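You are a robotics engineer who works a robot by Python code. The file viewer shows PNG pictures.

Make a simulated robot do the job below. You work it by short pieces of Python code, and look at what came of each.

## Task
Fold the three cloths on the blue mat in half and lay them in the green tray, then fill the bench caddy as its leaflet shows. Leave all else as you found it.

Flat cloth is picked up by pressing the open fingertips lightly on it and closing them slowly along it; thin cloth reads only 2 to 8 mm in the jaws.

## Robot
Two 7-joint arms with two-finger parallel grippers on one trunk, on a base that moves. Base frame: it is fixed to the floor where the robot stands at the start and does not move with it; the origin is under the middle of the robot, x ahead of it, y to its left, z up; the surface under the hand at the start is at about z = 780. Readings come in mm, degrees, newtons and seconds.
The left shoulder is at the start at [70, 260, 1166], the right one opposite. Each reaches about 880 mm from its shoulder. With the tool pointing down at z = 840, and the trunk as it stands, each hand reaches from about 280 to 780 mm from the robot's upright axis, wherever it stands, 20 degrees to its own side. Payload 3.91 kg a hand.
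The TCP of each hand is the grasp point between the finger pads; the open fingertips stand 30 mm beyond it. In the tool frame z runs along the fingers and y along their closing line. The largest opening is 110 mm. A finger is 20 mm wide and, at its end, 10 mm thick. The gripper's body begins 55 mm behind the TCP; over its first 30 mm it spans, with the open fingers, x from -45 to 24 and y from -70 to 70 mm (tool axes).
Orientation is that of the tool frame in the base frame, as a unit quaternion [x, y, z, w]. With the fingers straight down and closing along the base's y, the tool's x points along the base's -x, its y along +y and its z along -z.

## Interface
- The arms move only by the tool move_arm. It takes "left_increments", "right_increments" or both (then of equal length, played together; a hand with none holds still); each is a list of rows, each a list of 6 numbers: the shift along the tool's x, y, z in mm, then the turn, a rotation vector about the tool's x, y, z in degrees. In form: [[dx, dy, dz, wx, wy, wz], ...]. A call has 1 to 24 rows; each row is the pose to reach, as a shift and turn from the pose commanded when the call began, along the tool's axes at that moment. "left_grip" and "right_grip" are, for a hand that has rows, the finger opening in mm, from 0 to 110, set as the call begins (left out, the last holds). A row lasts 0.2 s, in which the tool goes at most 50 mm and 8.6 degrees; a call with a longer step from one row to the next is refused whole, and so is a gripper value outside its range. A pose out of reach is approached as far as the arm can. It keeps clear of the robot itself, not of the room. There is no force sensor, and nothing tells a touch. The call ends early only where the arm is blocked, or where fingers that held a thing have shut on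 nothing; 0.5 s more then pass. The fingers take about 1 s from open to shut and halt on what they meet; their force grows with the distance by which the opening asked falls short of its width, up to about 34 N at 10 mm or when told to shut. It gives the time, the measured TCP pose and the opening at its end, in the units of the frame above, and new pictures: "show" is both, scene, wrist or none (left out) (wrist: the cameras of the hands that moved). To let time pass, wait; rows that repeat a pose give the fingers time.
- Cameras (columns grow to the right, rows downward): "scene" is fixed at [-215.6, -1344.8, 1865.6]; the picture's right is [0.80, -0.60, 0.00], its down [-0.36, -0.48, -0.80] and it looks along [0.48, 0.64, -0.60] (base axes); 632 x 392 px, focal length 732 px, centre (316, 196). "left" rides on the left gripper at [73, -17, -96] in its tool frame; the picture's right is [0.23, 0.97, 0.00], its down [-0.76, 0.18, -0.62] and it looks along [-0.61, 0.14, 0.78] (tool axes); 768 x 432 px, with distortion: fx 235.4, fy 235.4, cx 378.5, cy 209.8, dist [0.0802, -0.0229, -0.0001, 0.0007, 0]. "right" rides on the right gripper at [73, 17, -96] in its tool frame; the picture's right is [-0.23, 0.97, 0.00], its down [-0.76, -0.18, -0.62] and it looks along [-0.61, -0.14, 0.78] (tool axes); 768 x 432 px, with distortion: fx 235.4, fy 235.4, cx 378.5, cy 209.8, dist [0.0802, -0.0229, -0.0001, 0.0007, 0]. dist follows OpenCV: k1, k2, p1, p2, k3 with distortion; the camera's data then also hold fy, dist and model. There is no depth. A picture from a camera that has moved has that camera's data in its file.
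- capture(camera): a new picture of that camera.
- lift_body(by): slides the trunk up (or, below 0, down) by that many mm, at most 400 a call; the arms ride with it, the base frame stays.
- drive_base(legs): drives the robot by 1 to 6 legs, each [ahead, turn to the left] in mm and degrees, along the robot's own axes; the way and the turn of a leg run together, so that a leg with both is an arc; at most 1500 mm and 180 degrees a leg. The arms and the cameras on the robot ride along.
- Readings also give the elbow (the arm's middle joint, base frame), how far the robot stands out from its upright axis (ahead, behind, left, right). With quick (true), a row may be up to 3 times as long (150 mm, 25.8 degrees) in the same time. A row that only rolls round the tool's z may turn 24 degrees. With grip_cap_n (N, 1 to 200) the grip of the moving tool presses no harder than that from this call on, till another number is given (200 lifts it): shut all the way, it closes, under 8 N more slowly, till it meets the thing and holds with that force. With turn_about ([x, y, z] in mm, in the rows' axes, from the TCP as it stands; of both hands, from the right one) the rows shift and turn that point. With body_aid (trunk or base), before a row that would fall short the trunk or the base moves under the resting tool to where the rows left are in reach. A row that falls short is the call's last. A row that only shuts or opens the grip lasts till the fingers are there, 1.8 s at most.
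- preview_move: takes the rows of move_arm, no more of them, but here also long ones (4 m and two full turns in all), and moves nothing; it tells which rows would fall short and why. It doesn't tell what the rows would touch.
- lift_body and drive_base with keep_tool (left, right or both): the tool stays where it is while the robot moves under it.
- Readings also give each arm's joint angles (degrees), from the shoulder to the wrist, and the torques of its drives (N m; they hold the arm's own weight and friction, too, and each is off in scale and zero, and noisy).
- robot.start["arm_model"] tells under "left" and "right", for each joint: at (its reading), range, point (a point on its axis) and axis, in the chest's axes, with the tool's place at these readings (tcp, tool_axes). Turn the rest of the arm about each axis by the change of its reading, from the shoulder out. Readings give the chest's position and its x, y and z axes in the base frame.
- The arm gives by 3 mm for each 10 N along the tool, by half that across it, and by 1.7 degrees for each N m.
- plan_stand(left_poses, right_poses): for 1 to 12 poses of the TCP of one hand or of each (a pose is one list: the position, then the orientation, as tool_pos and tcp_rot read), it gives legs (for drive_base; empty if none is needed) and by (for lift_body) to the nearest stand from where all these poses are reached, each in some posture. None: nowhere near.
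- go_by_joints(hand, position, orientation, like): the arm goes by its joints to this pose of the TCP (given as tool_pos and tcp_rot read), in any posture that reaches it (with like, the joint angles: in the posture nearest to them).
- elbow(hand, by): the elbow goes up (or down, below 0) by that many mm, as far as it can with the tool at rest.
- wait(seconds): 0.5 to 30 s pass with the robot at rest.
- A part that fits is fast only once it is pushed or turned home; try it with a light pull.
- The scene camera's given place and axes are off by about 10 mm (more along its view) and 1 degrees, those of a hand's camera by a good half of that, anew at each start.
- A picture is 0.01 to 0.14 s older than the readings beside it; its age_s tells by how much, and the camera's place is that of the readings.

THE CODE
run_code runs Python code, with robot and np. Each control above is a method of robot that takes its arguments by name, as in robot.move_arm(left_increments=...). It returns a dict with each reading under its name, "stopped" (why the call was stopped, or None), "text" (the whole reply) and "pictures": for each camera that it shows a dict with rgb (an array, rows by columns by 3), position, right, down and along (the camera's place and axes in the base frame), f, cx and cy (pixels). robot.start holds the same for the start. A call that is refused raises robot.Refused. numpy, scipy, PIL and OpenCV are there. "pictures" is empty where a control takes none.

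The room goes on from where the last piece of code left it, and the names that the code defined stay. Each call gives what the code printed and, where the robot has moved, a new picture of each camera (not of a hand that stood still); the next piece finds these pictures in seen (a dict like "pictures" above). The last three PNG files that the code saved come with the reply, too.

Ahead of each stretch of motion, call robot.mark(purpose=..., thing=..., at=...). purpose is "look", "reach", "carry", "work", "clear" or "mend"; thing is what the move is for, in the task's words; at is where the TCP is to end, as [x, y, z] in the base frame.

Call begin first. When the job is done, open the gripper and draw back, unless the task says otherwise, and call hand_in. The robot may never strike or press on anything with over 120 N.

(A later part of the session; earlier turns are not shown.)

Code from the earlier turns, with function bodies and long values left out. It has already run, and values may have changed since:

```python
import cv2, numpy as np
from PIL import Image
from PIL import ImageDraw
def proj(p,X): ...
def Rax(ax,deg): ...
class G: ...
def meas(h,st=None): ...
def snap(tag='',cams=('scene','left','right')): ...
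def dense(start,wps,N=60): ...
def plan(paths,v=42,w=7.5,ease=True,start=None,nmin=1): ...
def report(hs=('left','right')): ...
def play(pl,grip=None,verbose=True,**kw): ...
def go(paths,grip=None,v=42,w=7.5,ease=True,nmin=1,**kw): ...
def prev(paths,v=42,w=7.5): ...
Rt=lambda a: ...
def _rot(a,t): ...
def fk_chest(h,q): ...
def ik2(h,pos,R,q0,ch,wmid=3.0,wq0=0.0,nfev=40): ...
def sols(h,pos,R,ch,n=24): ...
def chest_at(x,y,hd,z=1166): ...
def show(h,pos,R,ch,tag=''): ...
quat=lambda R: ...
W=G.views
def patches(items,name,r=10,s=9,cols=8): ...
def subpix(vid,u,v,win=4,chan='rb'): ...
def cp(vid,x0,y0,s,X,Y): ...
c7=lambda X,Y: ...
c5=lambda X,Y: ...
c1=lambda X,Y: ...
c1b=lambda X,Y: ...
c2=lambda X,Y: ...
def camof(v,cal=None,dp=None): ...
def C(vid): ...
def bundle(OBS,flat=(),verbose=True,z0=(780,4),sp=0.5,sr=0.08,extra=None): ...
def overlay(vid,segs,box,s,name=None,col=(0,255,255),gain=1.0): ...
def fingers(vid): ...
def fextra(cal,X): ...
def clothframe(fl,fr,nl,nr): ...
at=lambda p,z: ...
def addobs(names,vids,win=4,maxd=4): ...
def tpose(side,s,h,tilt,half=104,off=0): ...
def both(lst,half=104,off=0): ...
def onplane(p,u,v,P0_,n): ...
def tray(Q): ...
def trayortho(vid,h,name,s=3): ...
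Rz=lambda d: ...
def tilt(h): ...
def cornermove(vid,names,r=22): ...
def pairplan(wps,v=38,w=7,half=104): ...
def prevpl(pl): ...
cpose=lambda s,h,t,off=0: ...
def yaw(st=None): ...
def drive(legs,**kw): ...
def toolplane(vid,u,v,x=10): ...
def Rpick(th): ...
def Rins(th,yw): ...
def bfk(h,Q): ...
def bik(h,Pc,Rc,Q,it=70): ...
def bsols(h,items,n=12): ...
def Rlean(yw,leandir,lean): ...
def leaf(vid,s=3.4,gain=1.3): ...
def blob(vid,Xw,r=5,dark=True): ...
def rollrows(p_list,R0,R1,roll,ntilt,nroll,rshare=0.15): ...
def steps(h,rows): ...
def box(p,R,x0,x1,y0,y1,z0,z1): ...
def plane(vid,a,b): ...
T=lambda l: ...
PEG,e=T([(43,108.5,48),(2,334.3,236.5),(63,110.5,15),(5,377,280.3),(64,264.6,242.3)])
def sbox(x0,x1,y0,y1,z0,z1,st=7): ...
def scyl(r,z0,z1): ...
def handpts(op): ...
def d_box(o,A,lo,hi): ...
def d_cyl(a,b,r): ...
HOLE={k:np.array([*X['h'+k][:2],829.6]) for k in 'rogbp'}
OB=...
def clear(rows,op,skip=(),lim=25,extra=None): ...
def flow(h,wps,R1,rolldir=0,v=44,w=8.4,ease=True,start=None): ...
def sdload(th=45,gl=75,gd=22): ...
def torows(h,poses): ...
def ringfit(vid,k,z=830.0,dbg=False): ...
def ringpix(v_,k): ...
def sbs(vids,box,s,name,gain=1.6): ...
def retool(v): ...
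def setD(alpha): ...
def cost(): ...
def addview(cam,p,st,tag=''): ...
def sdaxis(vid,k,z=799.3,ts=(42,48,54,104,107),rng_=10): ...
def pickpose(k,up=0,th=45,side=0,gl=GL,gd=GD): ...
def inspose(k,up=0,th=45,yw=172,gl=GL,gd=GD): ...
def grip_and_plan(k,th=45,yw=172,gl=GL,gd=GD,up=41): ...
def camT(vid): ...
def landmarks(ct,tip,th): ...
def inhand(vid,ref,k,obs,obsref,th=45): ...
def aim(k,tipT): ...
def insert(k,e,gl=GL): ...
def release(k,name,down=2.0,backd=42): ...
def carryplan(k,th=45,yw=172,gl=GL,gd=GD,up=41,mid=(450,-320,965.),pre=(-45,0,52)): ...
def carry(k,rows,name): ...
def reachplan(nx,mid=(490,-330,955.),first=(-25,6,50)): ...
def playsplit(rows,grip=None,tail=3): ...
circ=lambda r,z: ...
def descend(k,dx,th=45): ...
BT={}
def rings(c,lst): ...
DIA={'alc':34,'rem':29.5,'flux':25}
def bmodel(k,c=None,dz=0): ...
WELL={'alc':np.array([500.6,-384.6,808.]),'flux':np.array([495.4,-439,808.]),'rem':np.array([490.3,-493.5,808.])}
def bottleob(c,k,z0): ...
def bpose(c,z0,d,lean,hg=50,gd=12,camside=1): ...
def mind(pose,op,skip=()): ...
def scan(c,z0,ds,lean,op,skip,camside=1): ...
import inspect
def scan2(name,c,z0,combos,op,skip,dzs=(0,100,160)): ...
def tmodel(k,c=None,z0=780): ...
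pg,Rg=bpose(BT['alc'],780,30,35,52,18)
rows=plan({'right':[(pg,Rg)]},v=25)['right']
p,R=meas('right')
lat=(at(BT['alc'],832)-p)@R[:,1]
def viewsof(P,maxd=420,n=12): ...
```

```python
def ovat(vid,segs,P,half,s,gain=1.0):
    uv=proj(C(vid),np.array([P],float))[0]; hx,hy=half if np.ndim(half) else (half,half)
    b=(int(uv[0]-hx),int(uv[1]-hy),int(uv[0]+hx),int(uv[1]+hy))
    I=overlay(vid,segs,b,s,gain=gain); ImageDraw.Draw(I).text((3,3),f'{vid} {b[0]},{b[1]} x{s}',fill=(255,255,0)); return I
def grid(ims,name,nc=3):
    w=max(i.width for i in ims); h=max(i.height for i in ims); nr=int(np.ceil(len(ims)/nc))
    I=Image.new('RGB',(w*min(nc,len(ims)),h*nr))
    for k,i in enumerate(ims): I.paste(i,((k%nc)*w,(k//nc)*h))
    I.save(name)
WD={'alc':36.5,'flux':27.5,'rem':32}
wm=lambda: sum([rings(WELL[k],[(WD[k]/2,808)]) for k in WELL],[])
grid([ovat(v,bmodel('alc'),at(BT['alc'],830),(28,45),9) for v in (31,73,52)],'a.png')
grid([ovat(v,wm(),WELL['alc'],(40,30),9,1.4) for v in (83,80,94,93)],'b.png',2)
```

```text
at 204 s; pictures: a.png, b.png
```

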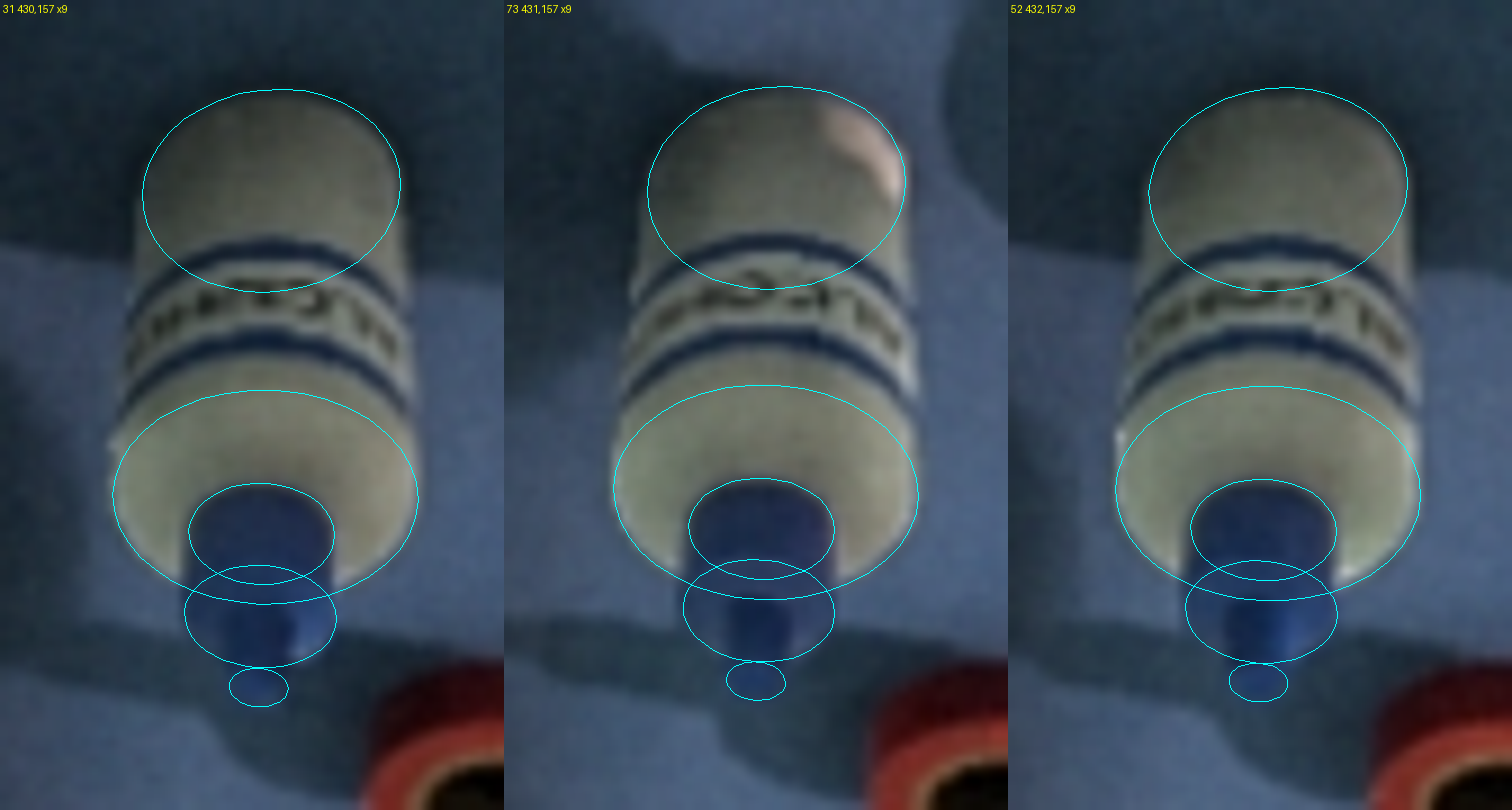

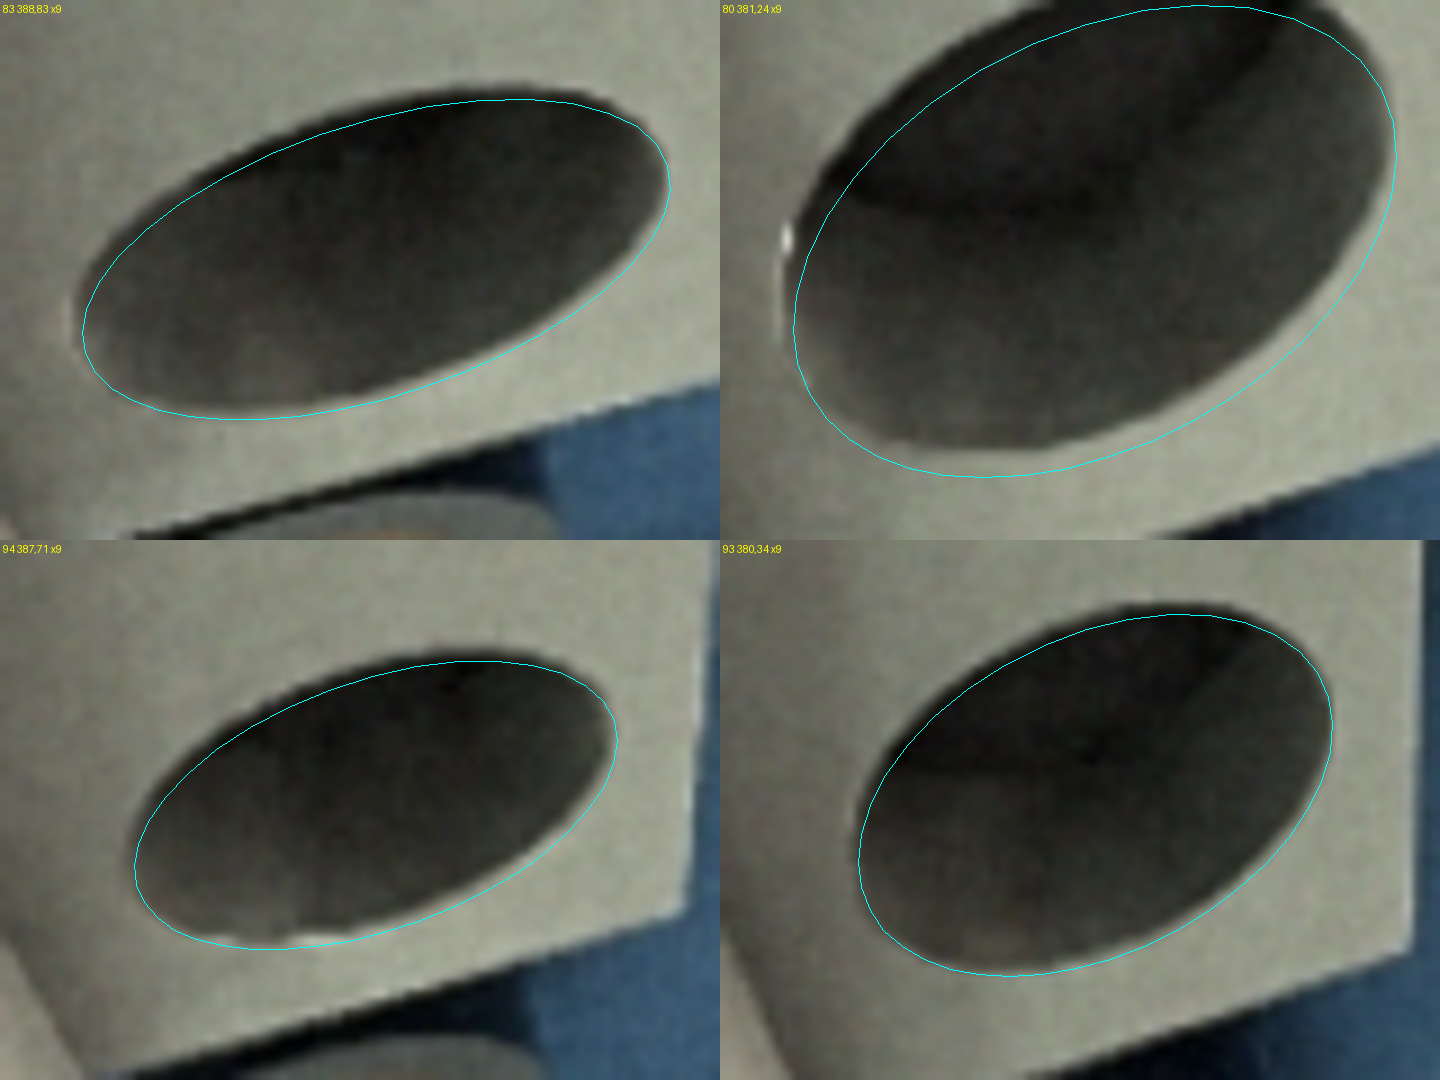

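```python
from scipy.ndimage import map_coordinates, gaussian_filter
from scipy.optimize import least_squares
def edgepts(vid,c,r,z,sign=1,px=4,n=60,chan=None,thr=3,angs=None):
    p=C(vid); im=p['rgb'].astype(float); g=im.mean(2) if chan is None else im@np.array(chan,float)
    g=gaussian_filter(g,0.6)
    A=np.linspace(0,2*np.pi,n,endpoint=False) if angs is None else np.radians(angs)
    f=lambda a,rr: proj(p,np.stack([c[0]+rr*np.cos(a),c[1]+rr*np.sin(a),np.full_like(a,z)],-1))
    uv=f(A,r); t=f(A+0.01,r)-uv; nr=np.c_[t[:,1],-t[:,0]]; nr/=np.linalg.norm(nr,axis=1)[:,None]
    nr*=np.sign(((f(A,r+1)-uv)*nr).sum(1))[:,None]
    s=np.arange(-px,px+.01,.1); out=[]
    for q,n_ in zip(uv,nr):
        if not(3<q[0]<g.shape[1]-4 and 3<q[1]<g.shape[0]-4): continue
        pts=q+np.outer(s,n_); I=map_coordinates(g,[pts[:,1],pts[:,0]],order=3,mode='nearest',prefilter=False); d=sign*np.gradient(I,s)
        k=d.argmax()
        if d[k]>thr and 2<k<len(s)-3: out.append(pts[k])
    return np.array(out).reshape(-1,2)
def cres(vid,E,c,r,z):
    p=C(vid); A=np.linspace(0,2*np.pi,241); uv=proj(p,np.stack([c[0]+r*np.cos(A),c[1]+r*np.sin(A),np.full_like(A,z)],-1))
    k=np.linalg.norm(E[:,None]-uv[None,:-1],axis=2).argmin(1); t=uv[k+1]-uv[(k-1)%240]; t/=np.linalg.norm(t,axis=1)[:,None]
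    e=E-uv[k]; return e[:,0]*t[:,1]-e[:,1]*t[:,0]
def fitcircle(c,r,z,vids,fixz=False,it=2,**kw):
    x=np.array([c[0],c[1],r,z],float)
    for _ in range(it):
        Es={v:edgepts(v,x[:2],x[2],x[3],**kw) for v in vids}; Es={v:E for v,E in Es.items() if len(E)>5}
        f=lambda x: np.concatenate([cres(v,E,x[:2],x[2],z if fixz else x[3]) for v,E in Es.items()])
        s=least_squares(f,x,loss='soft_l1',f_scale=0.5,diff_step=1e-4); x=s.x
    return x,{v:(len(E),round(float(np.median(np.abs(cres(v,E,x[:2],x[2],x[3])))),2)) for v,E in Es.items()}
for k in WELL:
    vs=[o[1] for o in viewsof(WELL[k],maxd=340,n=30) if o[3]>15]
    x,info=fitcircle(WELL[k],WD[k]/2,808,vs); print(k,x,info)
    x,info=fitcircle(WELL[k],WD[k]/2,807,vs,fixz=True); print(k,x)
```

```text
alc [ 501.07 -384.36   18.31  807.09] {83: (60, 0.19), 80: (60, 1.55), 82: (60, 0.21), 81: (60, 1.51), 94: (60, 0.19), 102: (60, 0.31), 85: (60, 0.3), 93: (60, 0.2), 92: (60, 0.6), 96: (60, 0.31), 112: (60, 0.1), 111: (60, 0.4), 110: (60, 0.82), 121: (60, 0.1), 120: (60, 0.3), 37: (60, 0.41), 40: (60, 0.4), 114: (60, 0.5), 119: (60, 0.41), 123: (60, 0.3), 126: (60, 0.3), 34: (60, 0.18), 2: (22, 0.81)}
alc [ 501.1  -384.25   18.31  807.  ]
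flux [ 495.98 -439.06   13.82  807.14] {83: (48, 0.5), 94: (60, 0.4), 85: (60, 0.51), 105: (59, 0.68), 96: (60, 0.61), 112: (60, 0.11), 111: (60, 0.59), 110: (59, 1.1), 121: (57, 0.09), 120: (60, 0.51), 114: (60, 0.59), 119: (60, 0.39), 123: (60, 0.4), 126: (60, 0.4), 2: (60, 0.18), 34: (60, 0.13), 54: (55, 2.0)}
flux [ 496.04 -438.89   13.84  807.  ]
rem [ 490.98 -493.73   16.07  806.98] {103: (43, 0.65), 105: (59, 1.18), 112: (58, 0.24), 121: (60, 0.2), 120: (59, 0.55), 114: (60, 0.85), 123: (56, 0.42), 126: (57, 0.46), 2: (60, 0.19), 34: (60, 0.29)}
rem [ 490.97 -493.76   16.07  807.  ]
at 204 s; pictures: none, as the robot has not moved
```

```python
WELL={'alc':np.array([501.1,-384.3,807.1]),'flux':np.array([496.0,-439.0,807.1]),'rem':np.array([491.0,-493.7,807.1])}
WD={'alc':36.6,'flux':27.6,'rem':32.1}
wm=lambda: sum([rings(WELL[k],[(WD[k]/2,807.1)]) for k in WELL],[])
class H: pass
def hold(c,z0=780):
    p,R=meas('right'); H.b=R.T@(at(c,z0)-p); H.a=R.T@np.array([0,0,1.]); H.R=R; H.Rc=G.cmd['right'][1]
def loadpts(r,h,z0=0):
    ex=np.cross(H.a,[0,1,0]); ex/=np.linalg.norm(ex); ey=np.cross(H.a,ex)
    return np.array([H.b+H.a*z+r*(np.cos(a)*ex+np.sin(a)*ey) for z in np.linspace(z0,h,6) for a in np.linspace(0,6.28,16)])
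def held(vid,lst):
    p,R=W[vid]['tool']; ex=np.cross(H.a,[0,1,0]); ex/=np.linalg.norm(ex); ey=np.cross(H.a,ex)
    return [[p+R@(H.b+H.a*z+r*(np.cos(a)*ex+np.sin(a)*ey)) for a in np.linspace(0,6.284,40)] for r,z in lst]
def bl(k): h=BT[k][2]-780; r=DIA[k]/2; return [(r,0),(r,h-31),(8,h-25),(8,h-11),(3,h)]
def where():
    p,R=meas('right'); return p+R@H.b, np.degrees((R@H.a)[:2])
hold(BT['alc']); print(H.b,H.a)
R1=Rz(-20)@H.Rc
tp=lambda c,z,R: at(c,z)-R@H.b
p0=G.cmd['right'][0]; w=WELL['alc']
rows=flow('right',[(p0+[-2,-2,30],0.02,25),(p0+[-50,-120,75],0.4),(tp(w,852,R1)+[0,50,0],0.92),(tp(w,830,R1),1,30),(tp(w,812,R1),1,16)],R1)
print(steps('right',rows)); print(clear(rows,33,skip=('alc',),lim=25,extra=loadpts(17,66)))
print(prevpl({'right':rows}))
```

```text
[31.88  0.49 59.53] [-0.58 -0.   -0.82]
[(16, 0.2), (30, 1.8), (43, 2.3), (43, 1.9), (43, 2.2), (43, 2.2), (43, 2.1), (43, 2.1), (43, 2.4), (35, 1.7), (29, 0.7), (19, 0.5), (9, 0.0)]
load/caddy lo 3.9@12, load/caddy hi 12.0@12, fing/in o 14.4@11, load/mat 15.4@0, fing/in r 18.4@9, load/in r 22.0@11
13 rows: every row is in reach
True
at 204 s; pictures: scene
```

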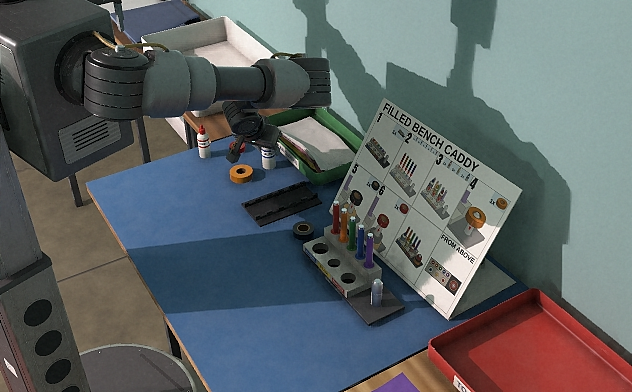

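```python
rows=flow('right',[(p0+[-2,-2,30],0.02,25),(p0+[-55,-120,75],0.4),(tp(w,852,R1)+[-6,50,0],0.92),(tp(w,830,R1)+[-2,0,0],1,30),(tp(w,812,R1),1,16)],R1)
print(clear(rows,33,skip=('alc',),lim=25,extra=loadpts(17,66)))
robot.mark(purpose='carry',thing='alcohol bottle',at=[float(x) for x in tp(w,785,R1)])
play({'right':rows})
v=snap('hover alc',('scene','right')); vid=v['right']['id']
print(where(),w)
ovat(vid,held(vid,bl('alc'))+wm(),where()[0]+[0,0,35],(70,105),5).save('o.png')
ovat(vid,held(vid,bl('alc'))[:1]+wm(),where()[0],(45,35),14,1.3).save('o2.png')
```

```text
load/caddy lo 3.9@12, load/caddy hi 12.0@12, fing/in o 14.4@12, load/mat 15.5@0, load/in r 22.0@12, fing/in r 23.7@9
right pos [ 493.3 -385.4  878.3] err [ 0.02  0.78 -0.75] rerr 0.4 open 32.6 q [53.5, 77.1, -105.0, 128.3, -6.1, -51.3, 99.1] tq [7.55, 7.94, 4.6, 3.34, 1.22, 0.11, -0.08]
t 207.2 chest [34.9, -61.4, 1291.8] base [37.1, -64.5, 11.1] stopped None
views {'scene': 130, 'right': 131}
(array([ 501.32, -383.59,  811.27]), array([ 0.23, -0.02])) [ 501.1 -384.3  807.1]
at 207 s; pictures: scene, right, o.png, o2.png
```

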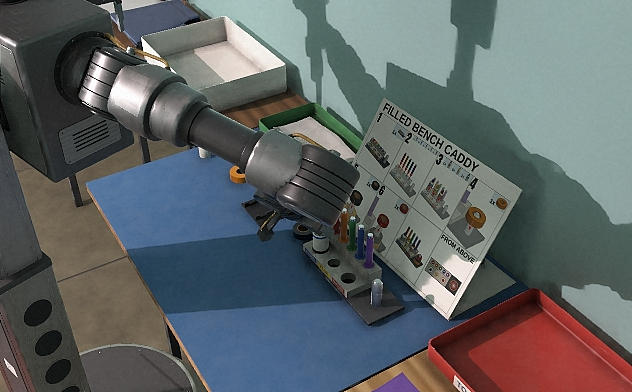

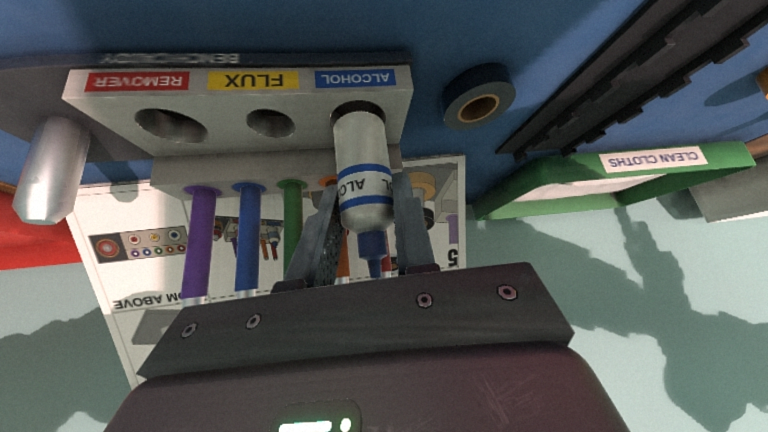

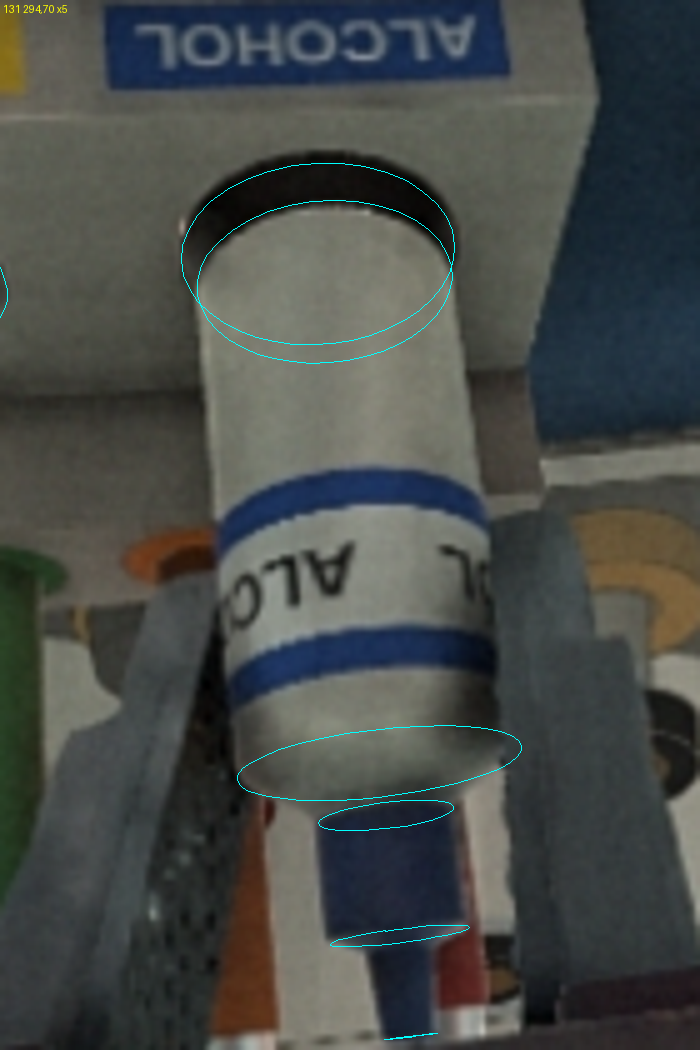

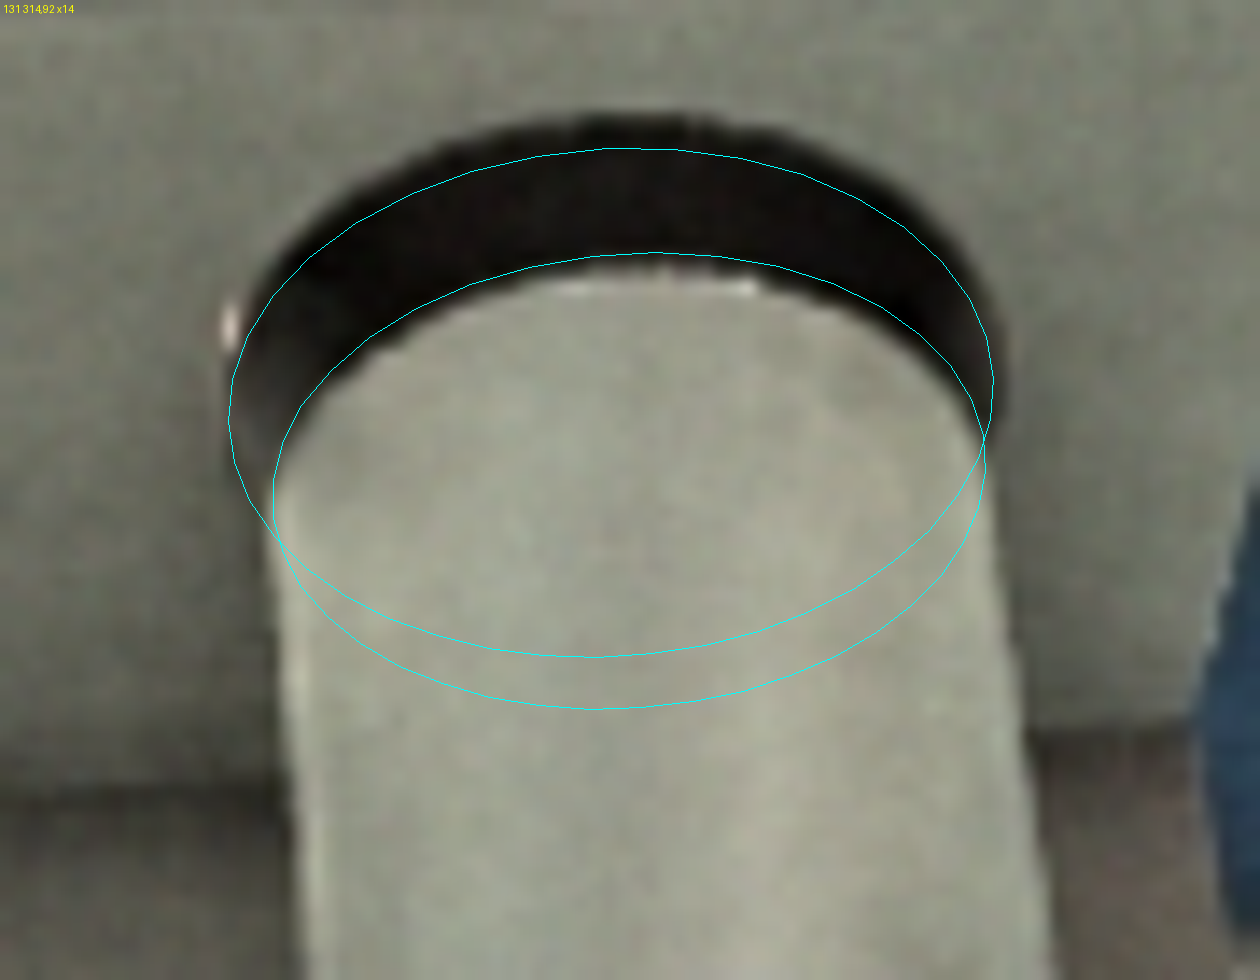

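```python
def fitwells(vid,angs,x0=(0,0,0),px=4.5,rot=False):
    x=np.array(x0,float)
    for _ in range(3):
        Es={k:edgepts(vid,WELL[k][:2]+x[:2],WD[k]/2,807.1+x[2],px=px,angs=a) for k,a in angs.items()}
        f=lambda x: np.concatenate([cres(vid,E,WELL[k][:2]+x[:2],WD[k]/2,807.1+x[2]) for k,E in Es.items()])
        s=least_squares(lambda y:f(y-100),x+100,loss='soft_l1',f_scale=0.4,diff_step=1e-4); x=s.x-100; px=2.5
    return x,{k:(len(E),round(float(np.median(np.abs(cres(vid,E,WELL[k][:2]+x[:2],WD[k]/2,807.1+x[2])))),2)) for k,E in Es.items()}
full=np.arange(0,360,6)
x,info=fitwells(131,{'alc':np.arange(120,270,5),'flux':full,'rem':full}); print(x,info)
for k in ('flux','rem'): print(k,fitcircle(WELL[k],WD[k]/2,807.1,[131],fixz=True)[0]-np.r_[WELL[k][:2],WD[k]/2,807.1])
segs=sum([rings(WELL[k][:2]+x[:2],[(WD[k]/2,807.1+x[2])]) for k in WELL],[])+[[HOLE[k][:2].tolist()+[912]] for k in HOLE]+sum([rings(HOLE[k],[(11,830)]) for k in HOLE],[])+rings(PEG,[(5,852.8),(10,843),(10,785)])+tmodel('blk')
overlay(131,segs,(0,50,530,320),3,'o.png',gain=1.4)
```

```text
[-1.12  0.2  -0.35] {'alc': (30, 0.3), 'flux': (60, 0.2), 'rem': (58, 0.3)}
flux [-1.58  0.41 -0.1   0.  ]
rem [-1.39  0.48 -0.09  0.  ]
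at 207 s; pictures: o.png
```

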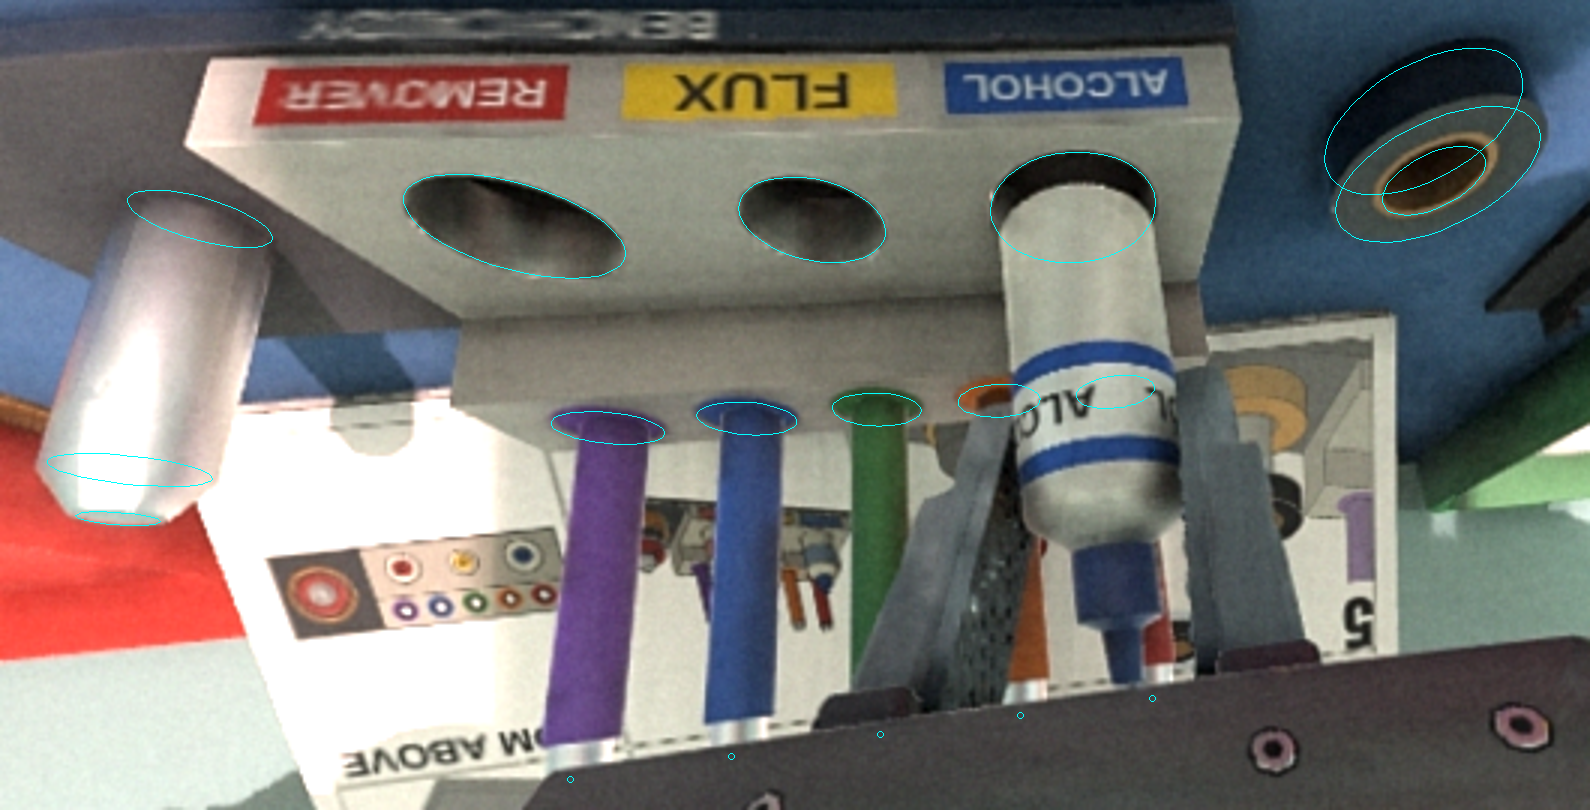

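```python
pc,Rc=G.cmd['right']; d=np.array([-1.7,-0.4,0])
def imdiff(v1,v2,box):
    x0,y0,x1,y1=box; a=W[v1]['rgb'][y0:y1,x0:x1].mean(2).astype(np.float32); b=W[v2]['rgb'][y0:y1,x0:x1].mean(2).astype(np.float32)
    wm_=np.eye(2,3,dtype=np.float32)
    try: cc,wm_=cv2.findTransformECC(a,b,wm_,cv2.MOTION_TRANSLATION,(3,100,1e-5),None,3); return round(cc,2),wm_[:,2]
    except Exception as e: return None
play({'right':[(pc+d+[0,0,-1],Rc),(pc+d+[0,0,-4.5],Rc),(pc+d+[0,0,-8],Rc)]})
v=snap('feel alc',('right',)); vid=v['right']['id']
print(where(),imdiff(131,vid,(342,160,388,205)))
ovat(vid,held(vid,bl('alc')),where()[0]+[0,0,35],(70,105),5).save('o.png')
```

```text
right pos [ 491.6 -385.   870.5] err [ 0.02  1.58 -0.55] rerr 0.4 open 32.6 q [52.0, 76.4, -105.3, 127.4, -3.2, -51.2, 97.1] tq [7.64, 8.19, 4.52, 3.9, 1.19, -0.04, -0.05]
t 208.2 chest [35.2, -61.5, 1291.8] base [37.1, -64.5, 11.1] stopped None
views {'right': 132}
(array([ 499.62, -383.19,  803.47]), array([ 0.23, -0.02])) (1.0, array([0.03, 0.02], dtype=float32))
at 208 s; pictures: scene, right, o.png
```

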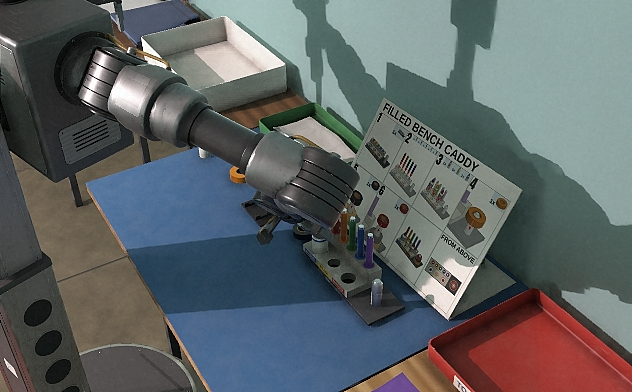

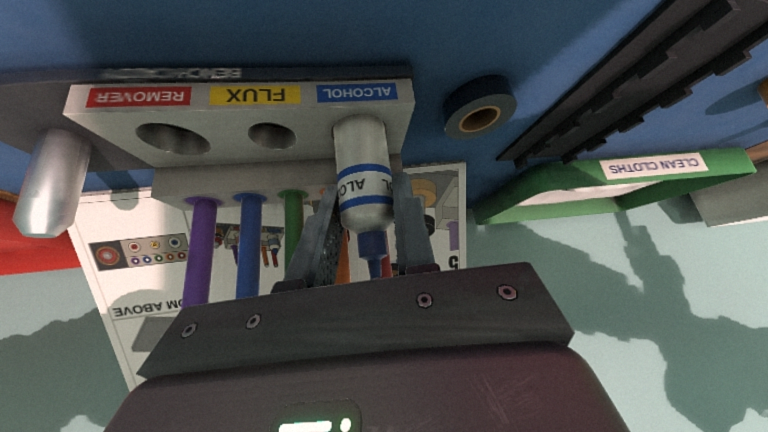

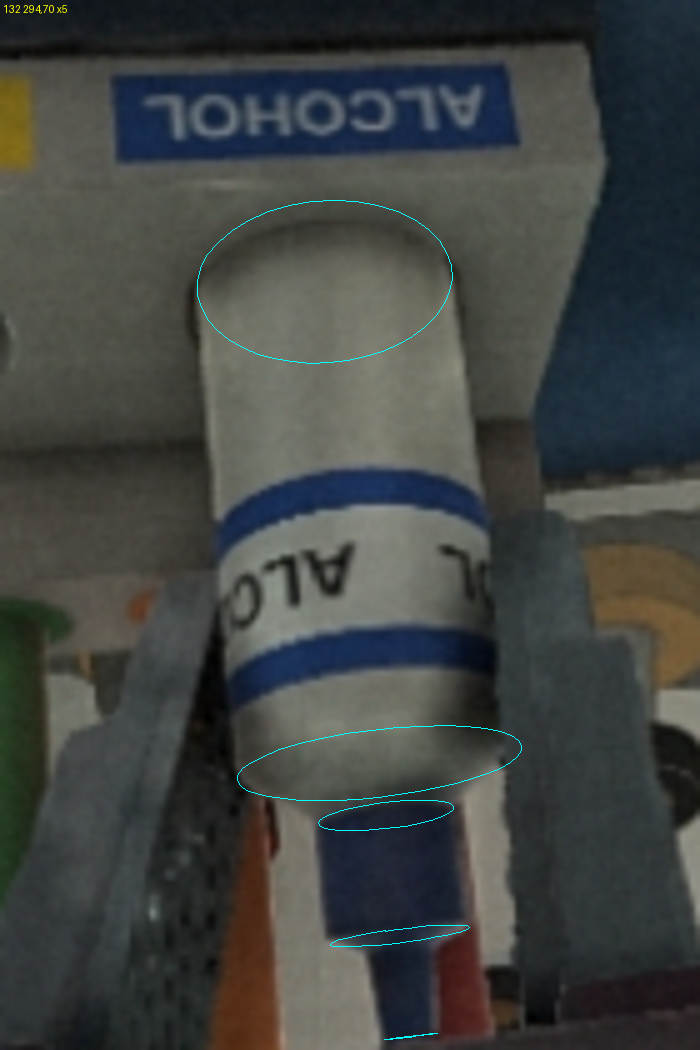

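```python
grid([ovat(v,rings(WELL['alc'],[(18.3,807.1),(18.3,784),(18.3,788)]),WELL['alc']-[0,0,8],(42,38),8,4.0) for v in (82,93,92,80)],'b.png',2)
```

```text
at 208 s; pictures: b.png
```

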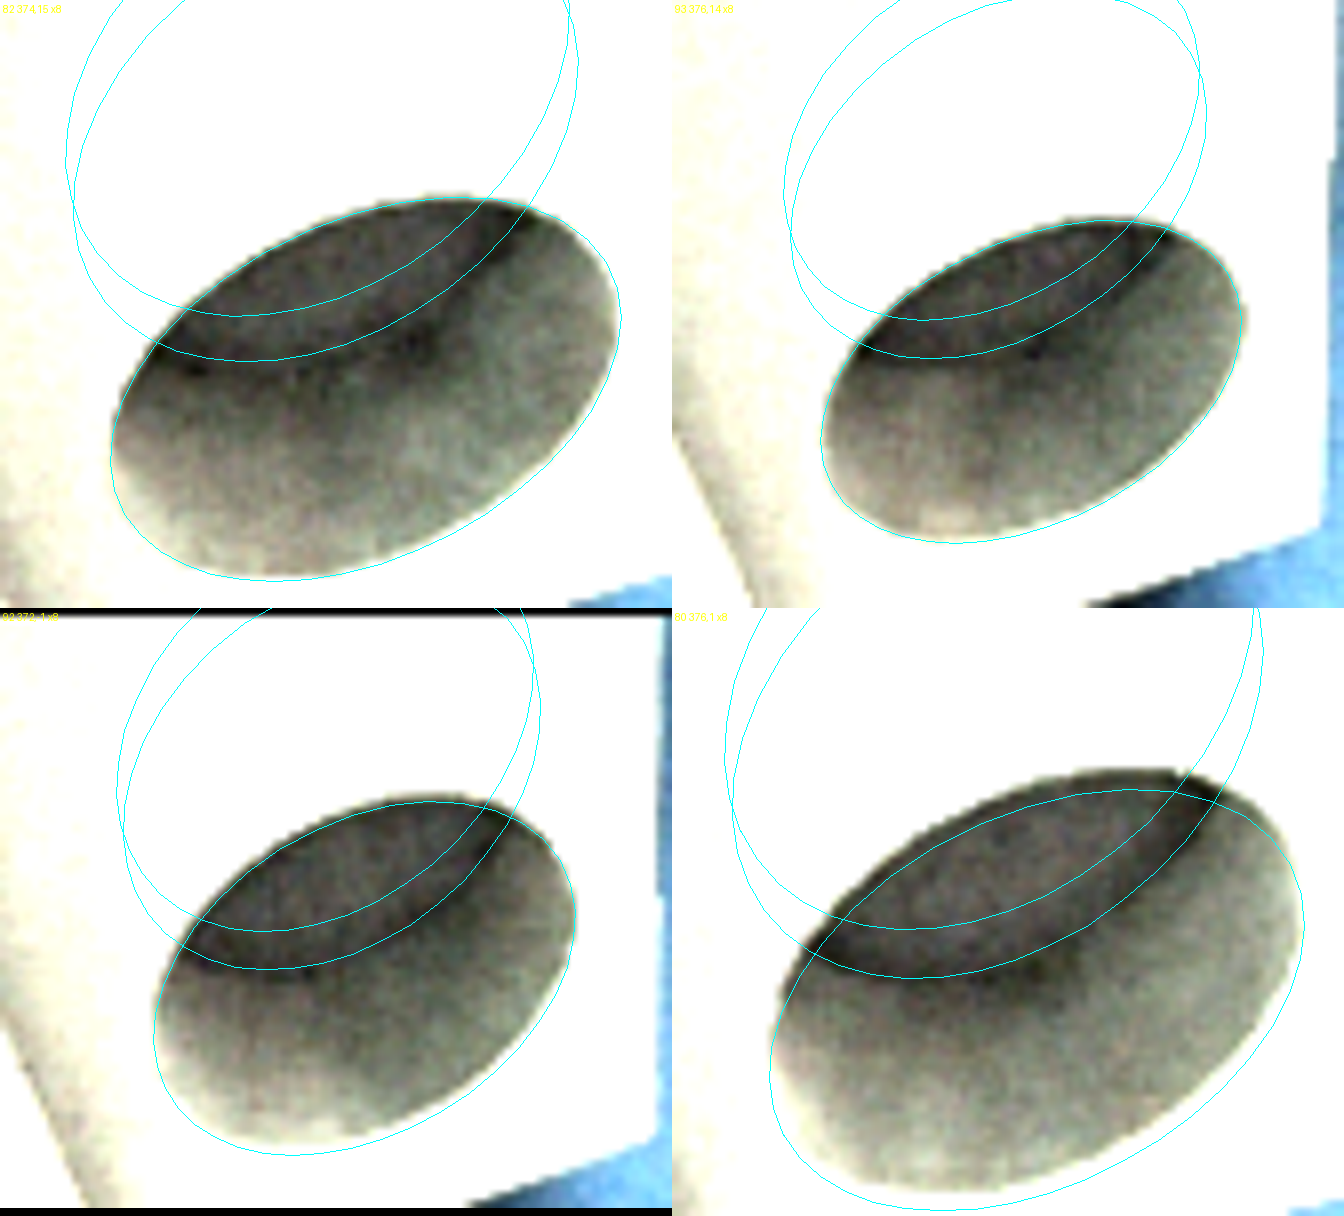

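```python
pc,Rc=G.cmd['right']; d=np.array([0.2,-0.7,0])
play({'right':[(pc+d*.7+[0,0,-6],Rc),(pc+d+[0,0,-11.5],Rc),(pc+d+[0,0,-14.7],Rc)]})
v=snap('down alc',('right',)); vid=v['right']['id']
print(where(),imdiff(131,vid,(342,160,388,205)))
pc,Rc=G.cmd['right']
print(clear([(pc,Rc)],44,skip=('alc',)))
```

```text
right pos [ 491.5 -386.   856.9] err [-0.28  1.28  0.55] rerr 0.6 open 32.6 q [49.6, 75.2, -105.7, 125.3, 1.4, -50.5, 94.1] tq [6.82, 8.68, 3.26, 4.28, 0.5, 0.2, 0.16]
t 209.5 chest [34.7, -61.3, 1291.9] base [37.1, -64.5, 11.1] stopped None
views {'right': 133}
(array([ 499.65, -384.15,  789.88]), array([ 0.13, -0.06])) (0.98, array([0.03, 0.09], dtype=float32))
fing/caddy hi 9.4@0, fing/in o 14.9@0, fing/caddy lo 18.0@0
at 210 s; pictures: scene, right
```

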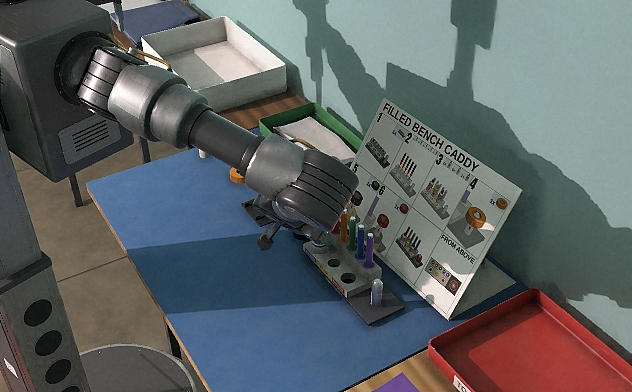

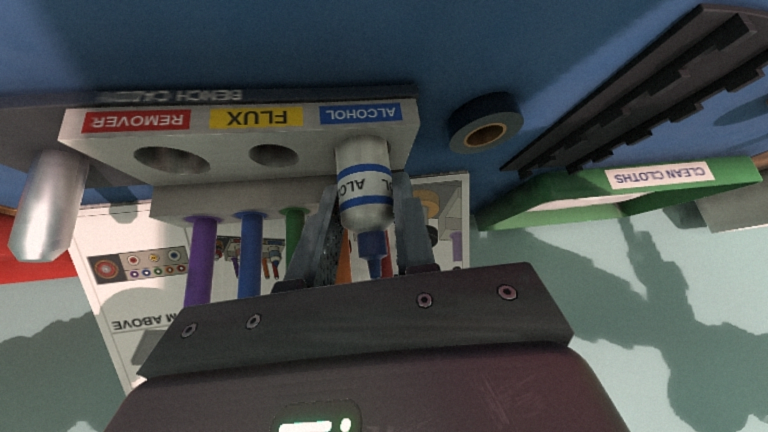

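```python
vs=viewsof(at(BT['flux'],840),maxd=520,n=14)
for o in vs: print(o)
grid([ovat(o[1],bmodel('flux'),at(BT['flux'],828),(30,45),7,1.6) for o in vs[:8]],'a.png',4)
import re
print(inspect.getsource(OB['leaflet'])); 
for k in ('leaflet','stand','wall','tray'):
    print(k,[c.cell_contents for c in (OB[k].__closure__ or [])])
```

```text
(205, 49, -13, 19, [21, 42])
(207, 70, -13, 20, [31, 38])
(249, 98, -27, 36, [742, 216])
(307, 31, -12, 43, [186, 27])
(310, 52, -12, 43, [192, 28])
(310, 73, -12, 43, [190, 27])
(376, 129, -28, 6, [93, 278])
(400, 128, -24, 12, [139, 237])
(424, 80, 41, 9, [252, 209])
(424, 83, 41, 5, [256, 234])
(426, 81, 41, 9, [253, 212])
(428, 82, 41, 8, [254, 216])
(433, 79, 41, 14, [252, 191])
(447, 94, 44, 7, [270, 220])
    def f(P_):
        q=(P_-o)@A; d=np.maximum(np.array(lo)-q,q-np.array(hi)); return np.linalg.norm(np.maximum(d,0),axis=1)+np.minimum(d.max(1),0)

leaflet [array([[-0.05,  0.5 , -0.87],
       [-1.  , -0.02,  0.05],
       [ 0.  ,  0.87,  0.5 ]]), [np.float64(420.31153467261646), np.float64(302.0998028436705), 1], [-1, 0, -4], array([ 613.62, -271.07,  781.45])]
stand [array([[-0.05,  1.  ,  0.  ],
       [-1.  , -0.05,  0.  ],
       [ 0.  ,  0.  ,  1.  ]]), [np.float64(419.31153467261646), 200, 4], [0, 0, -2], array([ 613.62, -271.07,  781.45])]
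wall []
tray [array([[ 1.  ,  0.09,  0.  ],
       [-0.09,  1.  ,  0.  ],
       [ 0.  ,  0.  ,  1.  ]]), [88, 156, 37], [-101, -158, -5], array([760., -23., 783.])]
at 210 s; pictures: a.png
```

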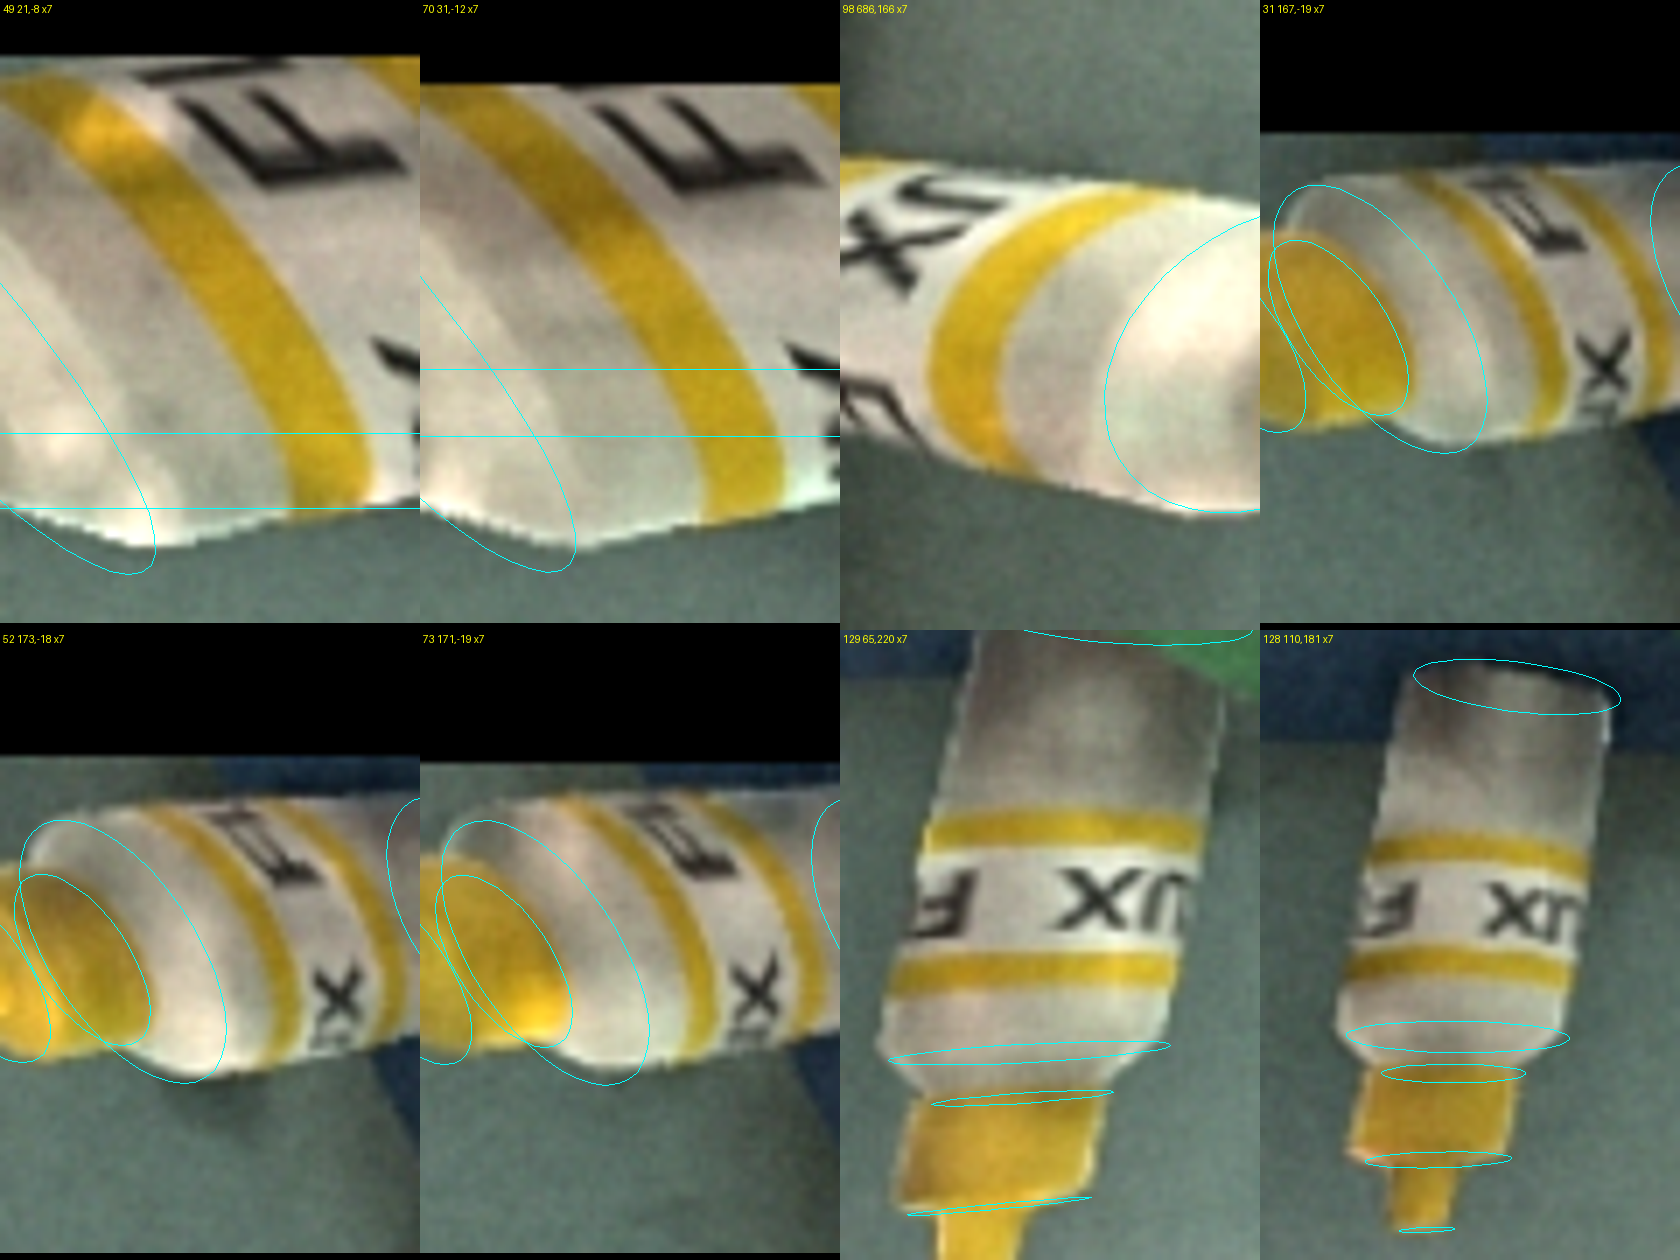

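```python
BT['flux'][:2]+=[-0.3,-1.2]; OB['flux']=bottleob(BT['flux'],'flux',780)
OB['alc']=bottleob(WELL['alc'],'alc',789.5)
A_,hi_,lo_,o_=[c.cell_contents for c in OB['leaflet'].__closure__]
edge=[o_+A_@np.array([0,t,0]) for t in np.linspace(0,302,30)]; print(edge[0],edge[-1])
print([ (y,[x for x in range(800,870) if abs(OB['wall'](np.array([[x,y,850.]]))[0])<0.6]) for y in (-200,-240,-280)])
wl=[[x for x in np.arange(800,900,.5) if abs(OB['wall'](np.array([[x,y,850.]]))[0])<0.3][0] for y in (-150,-320)]
wall=[np.array([wl[0],-150,780])*(1-t)+np.array([wl[1],-320,780])*t for t in np.linspace(0,1,20)]
grid([overlay(v,[edge,wall],(0,0,768,432),1.1,gain=1.3) for v in (128,131,31,98,34,2)],'a.png',2)
for d,lean,hg,gd in [(-20,40,48,20),(-22,45,48,20),(-24,45,48,21),(-22,40,48,21),(-25,50,48,21)]:
    pg,Rg=bpose(BT['flux'],780,d,lean,hg,gd)
    print(d,lean,hg,gd,clear([(pg-t*Rg[:,2],Rg) for t in (0,20,40,60,90,120)],36,skip=('flux',),lim=25))
```

```text
[ 613.62 -271.07  781.45] [ 763.84 -278.14 1043.35]
[(-200, [840]), (-240, [836]), (-280, [832, 833])]
-20 40 48 20 body/leaflet -0.5@2, fing/wall 10.5@0, wrist/leaflet 15.2@0
-22 45 48 20 body/leaflet 4.1@1, fing/wall 9.6@0, cam/tray 12.2@0, fing/tray 23.7@0, wrist/leaflet 24.0@0
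-24 45 48 21 body/leaflet 6.3@2, fing/wall 9.5@0, cam/tray 12.9@0, fing/tray 23.7@0
-22 40 48 21 body/leaflet 2.1@3, fing/wall 10.3@0, wrist/leaflet 19.1@0
-25 50 48 21 cam/tray -0.1@0, fing/wall 9.2@0, body/leaflet 9.9@2, fing/tray 22.3@0
at 210 s; pictures: a.png
```

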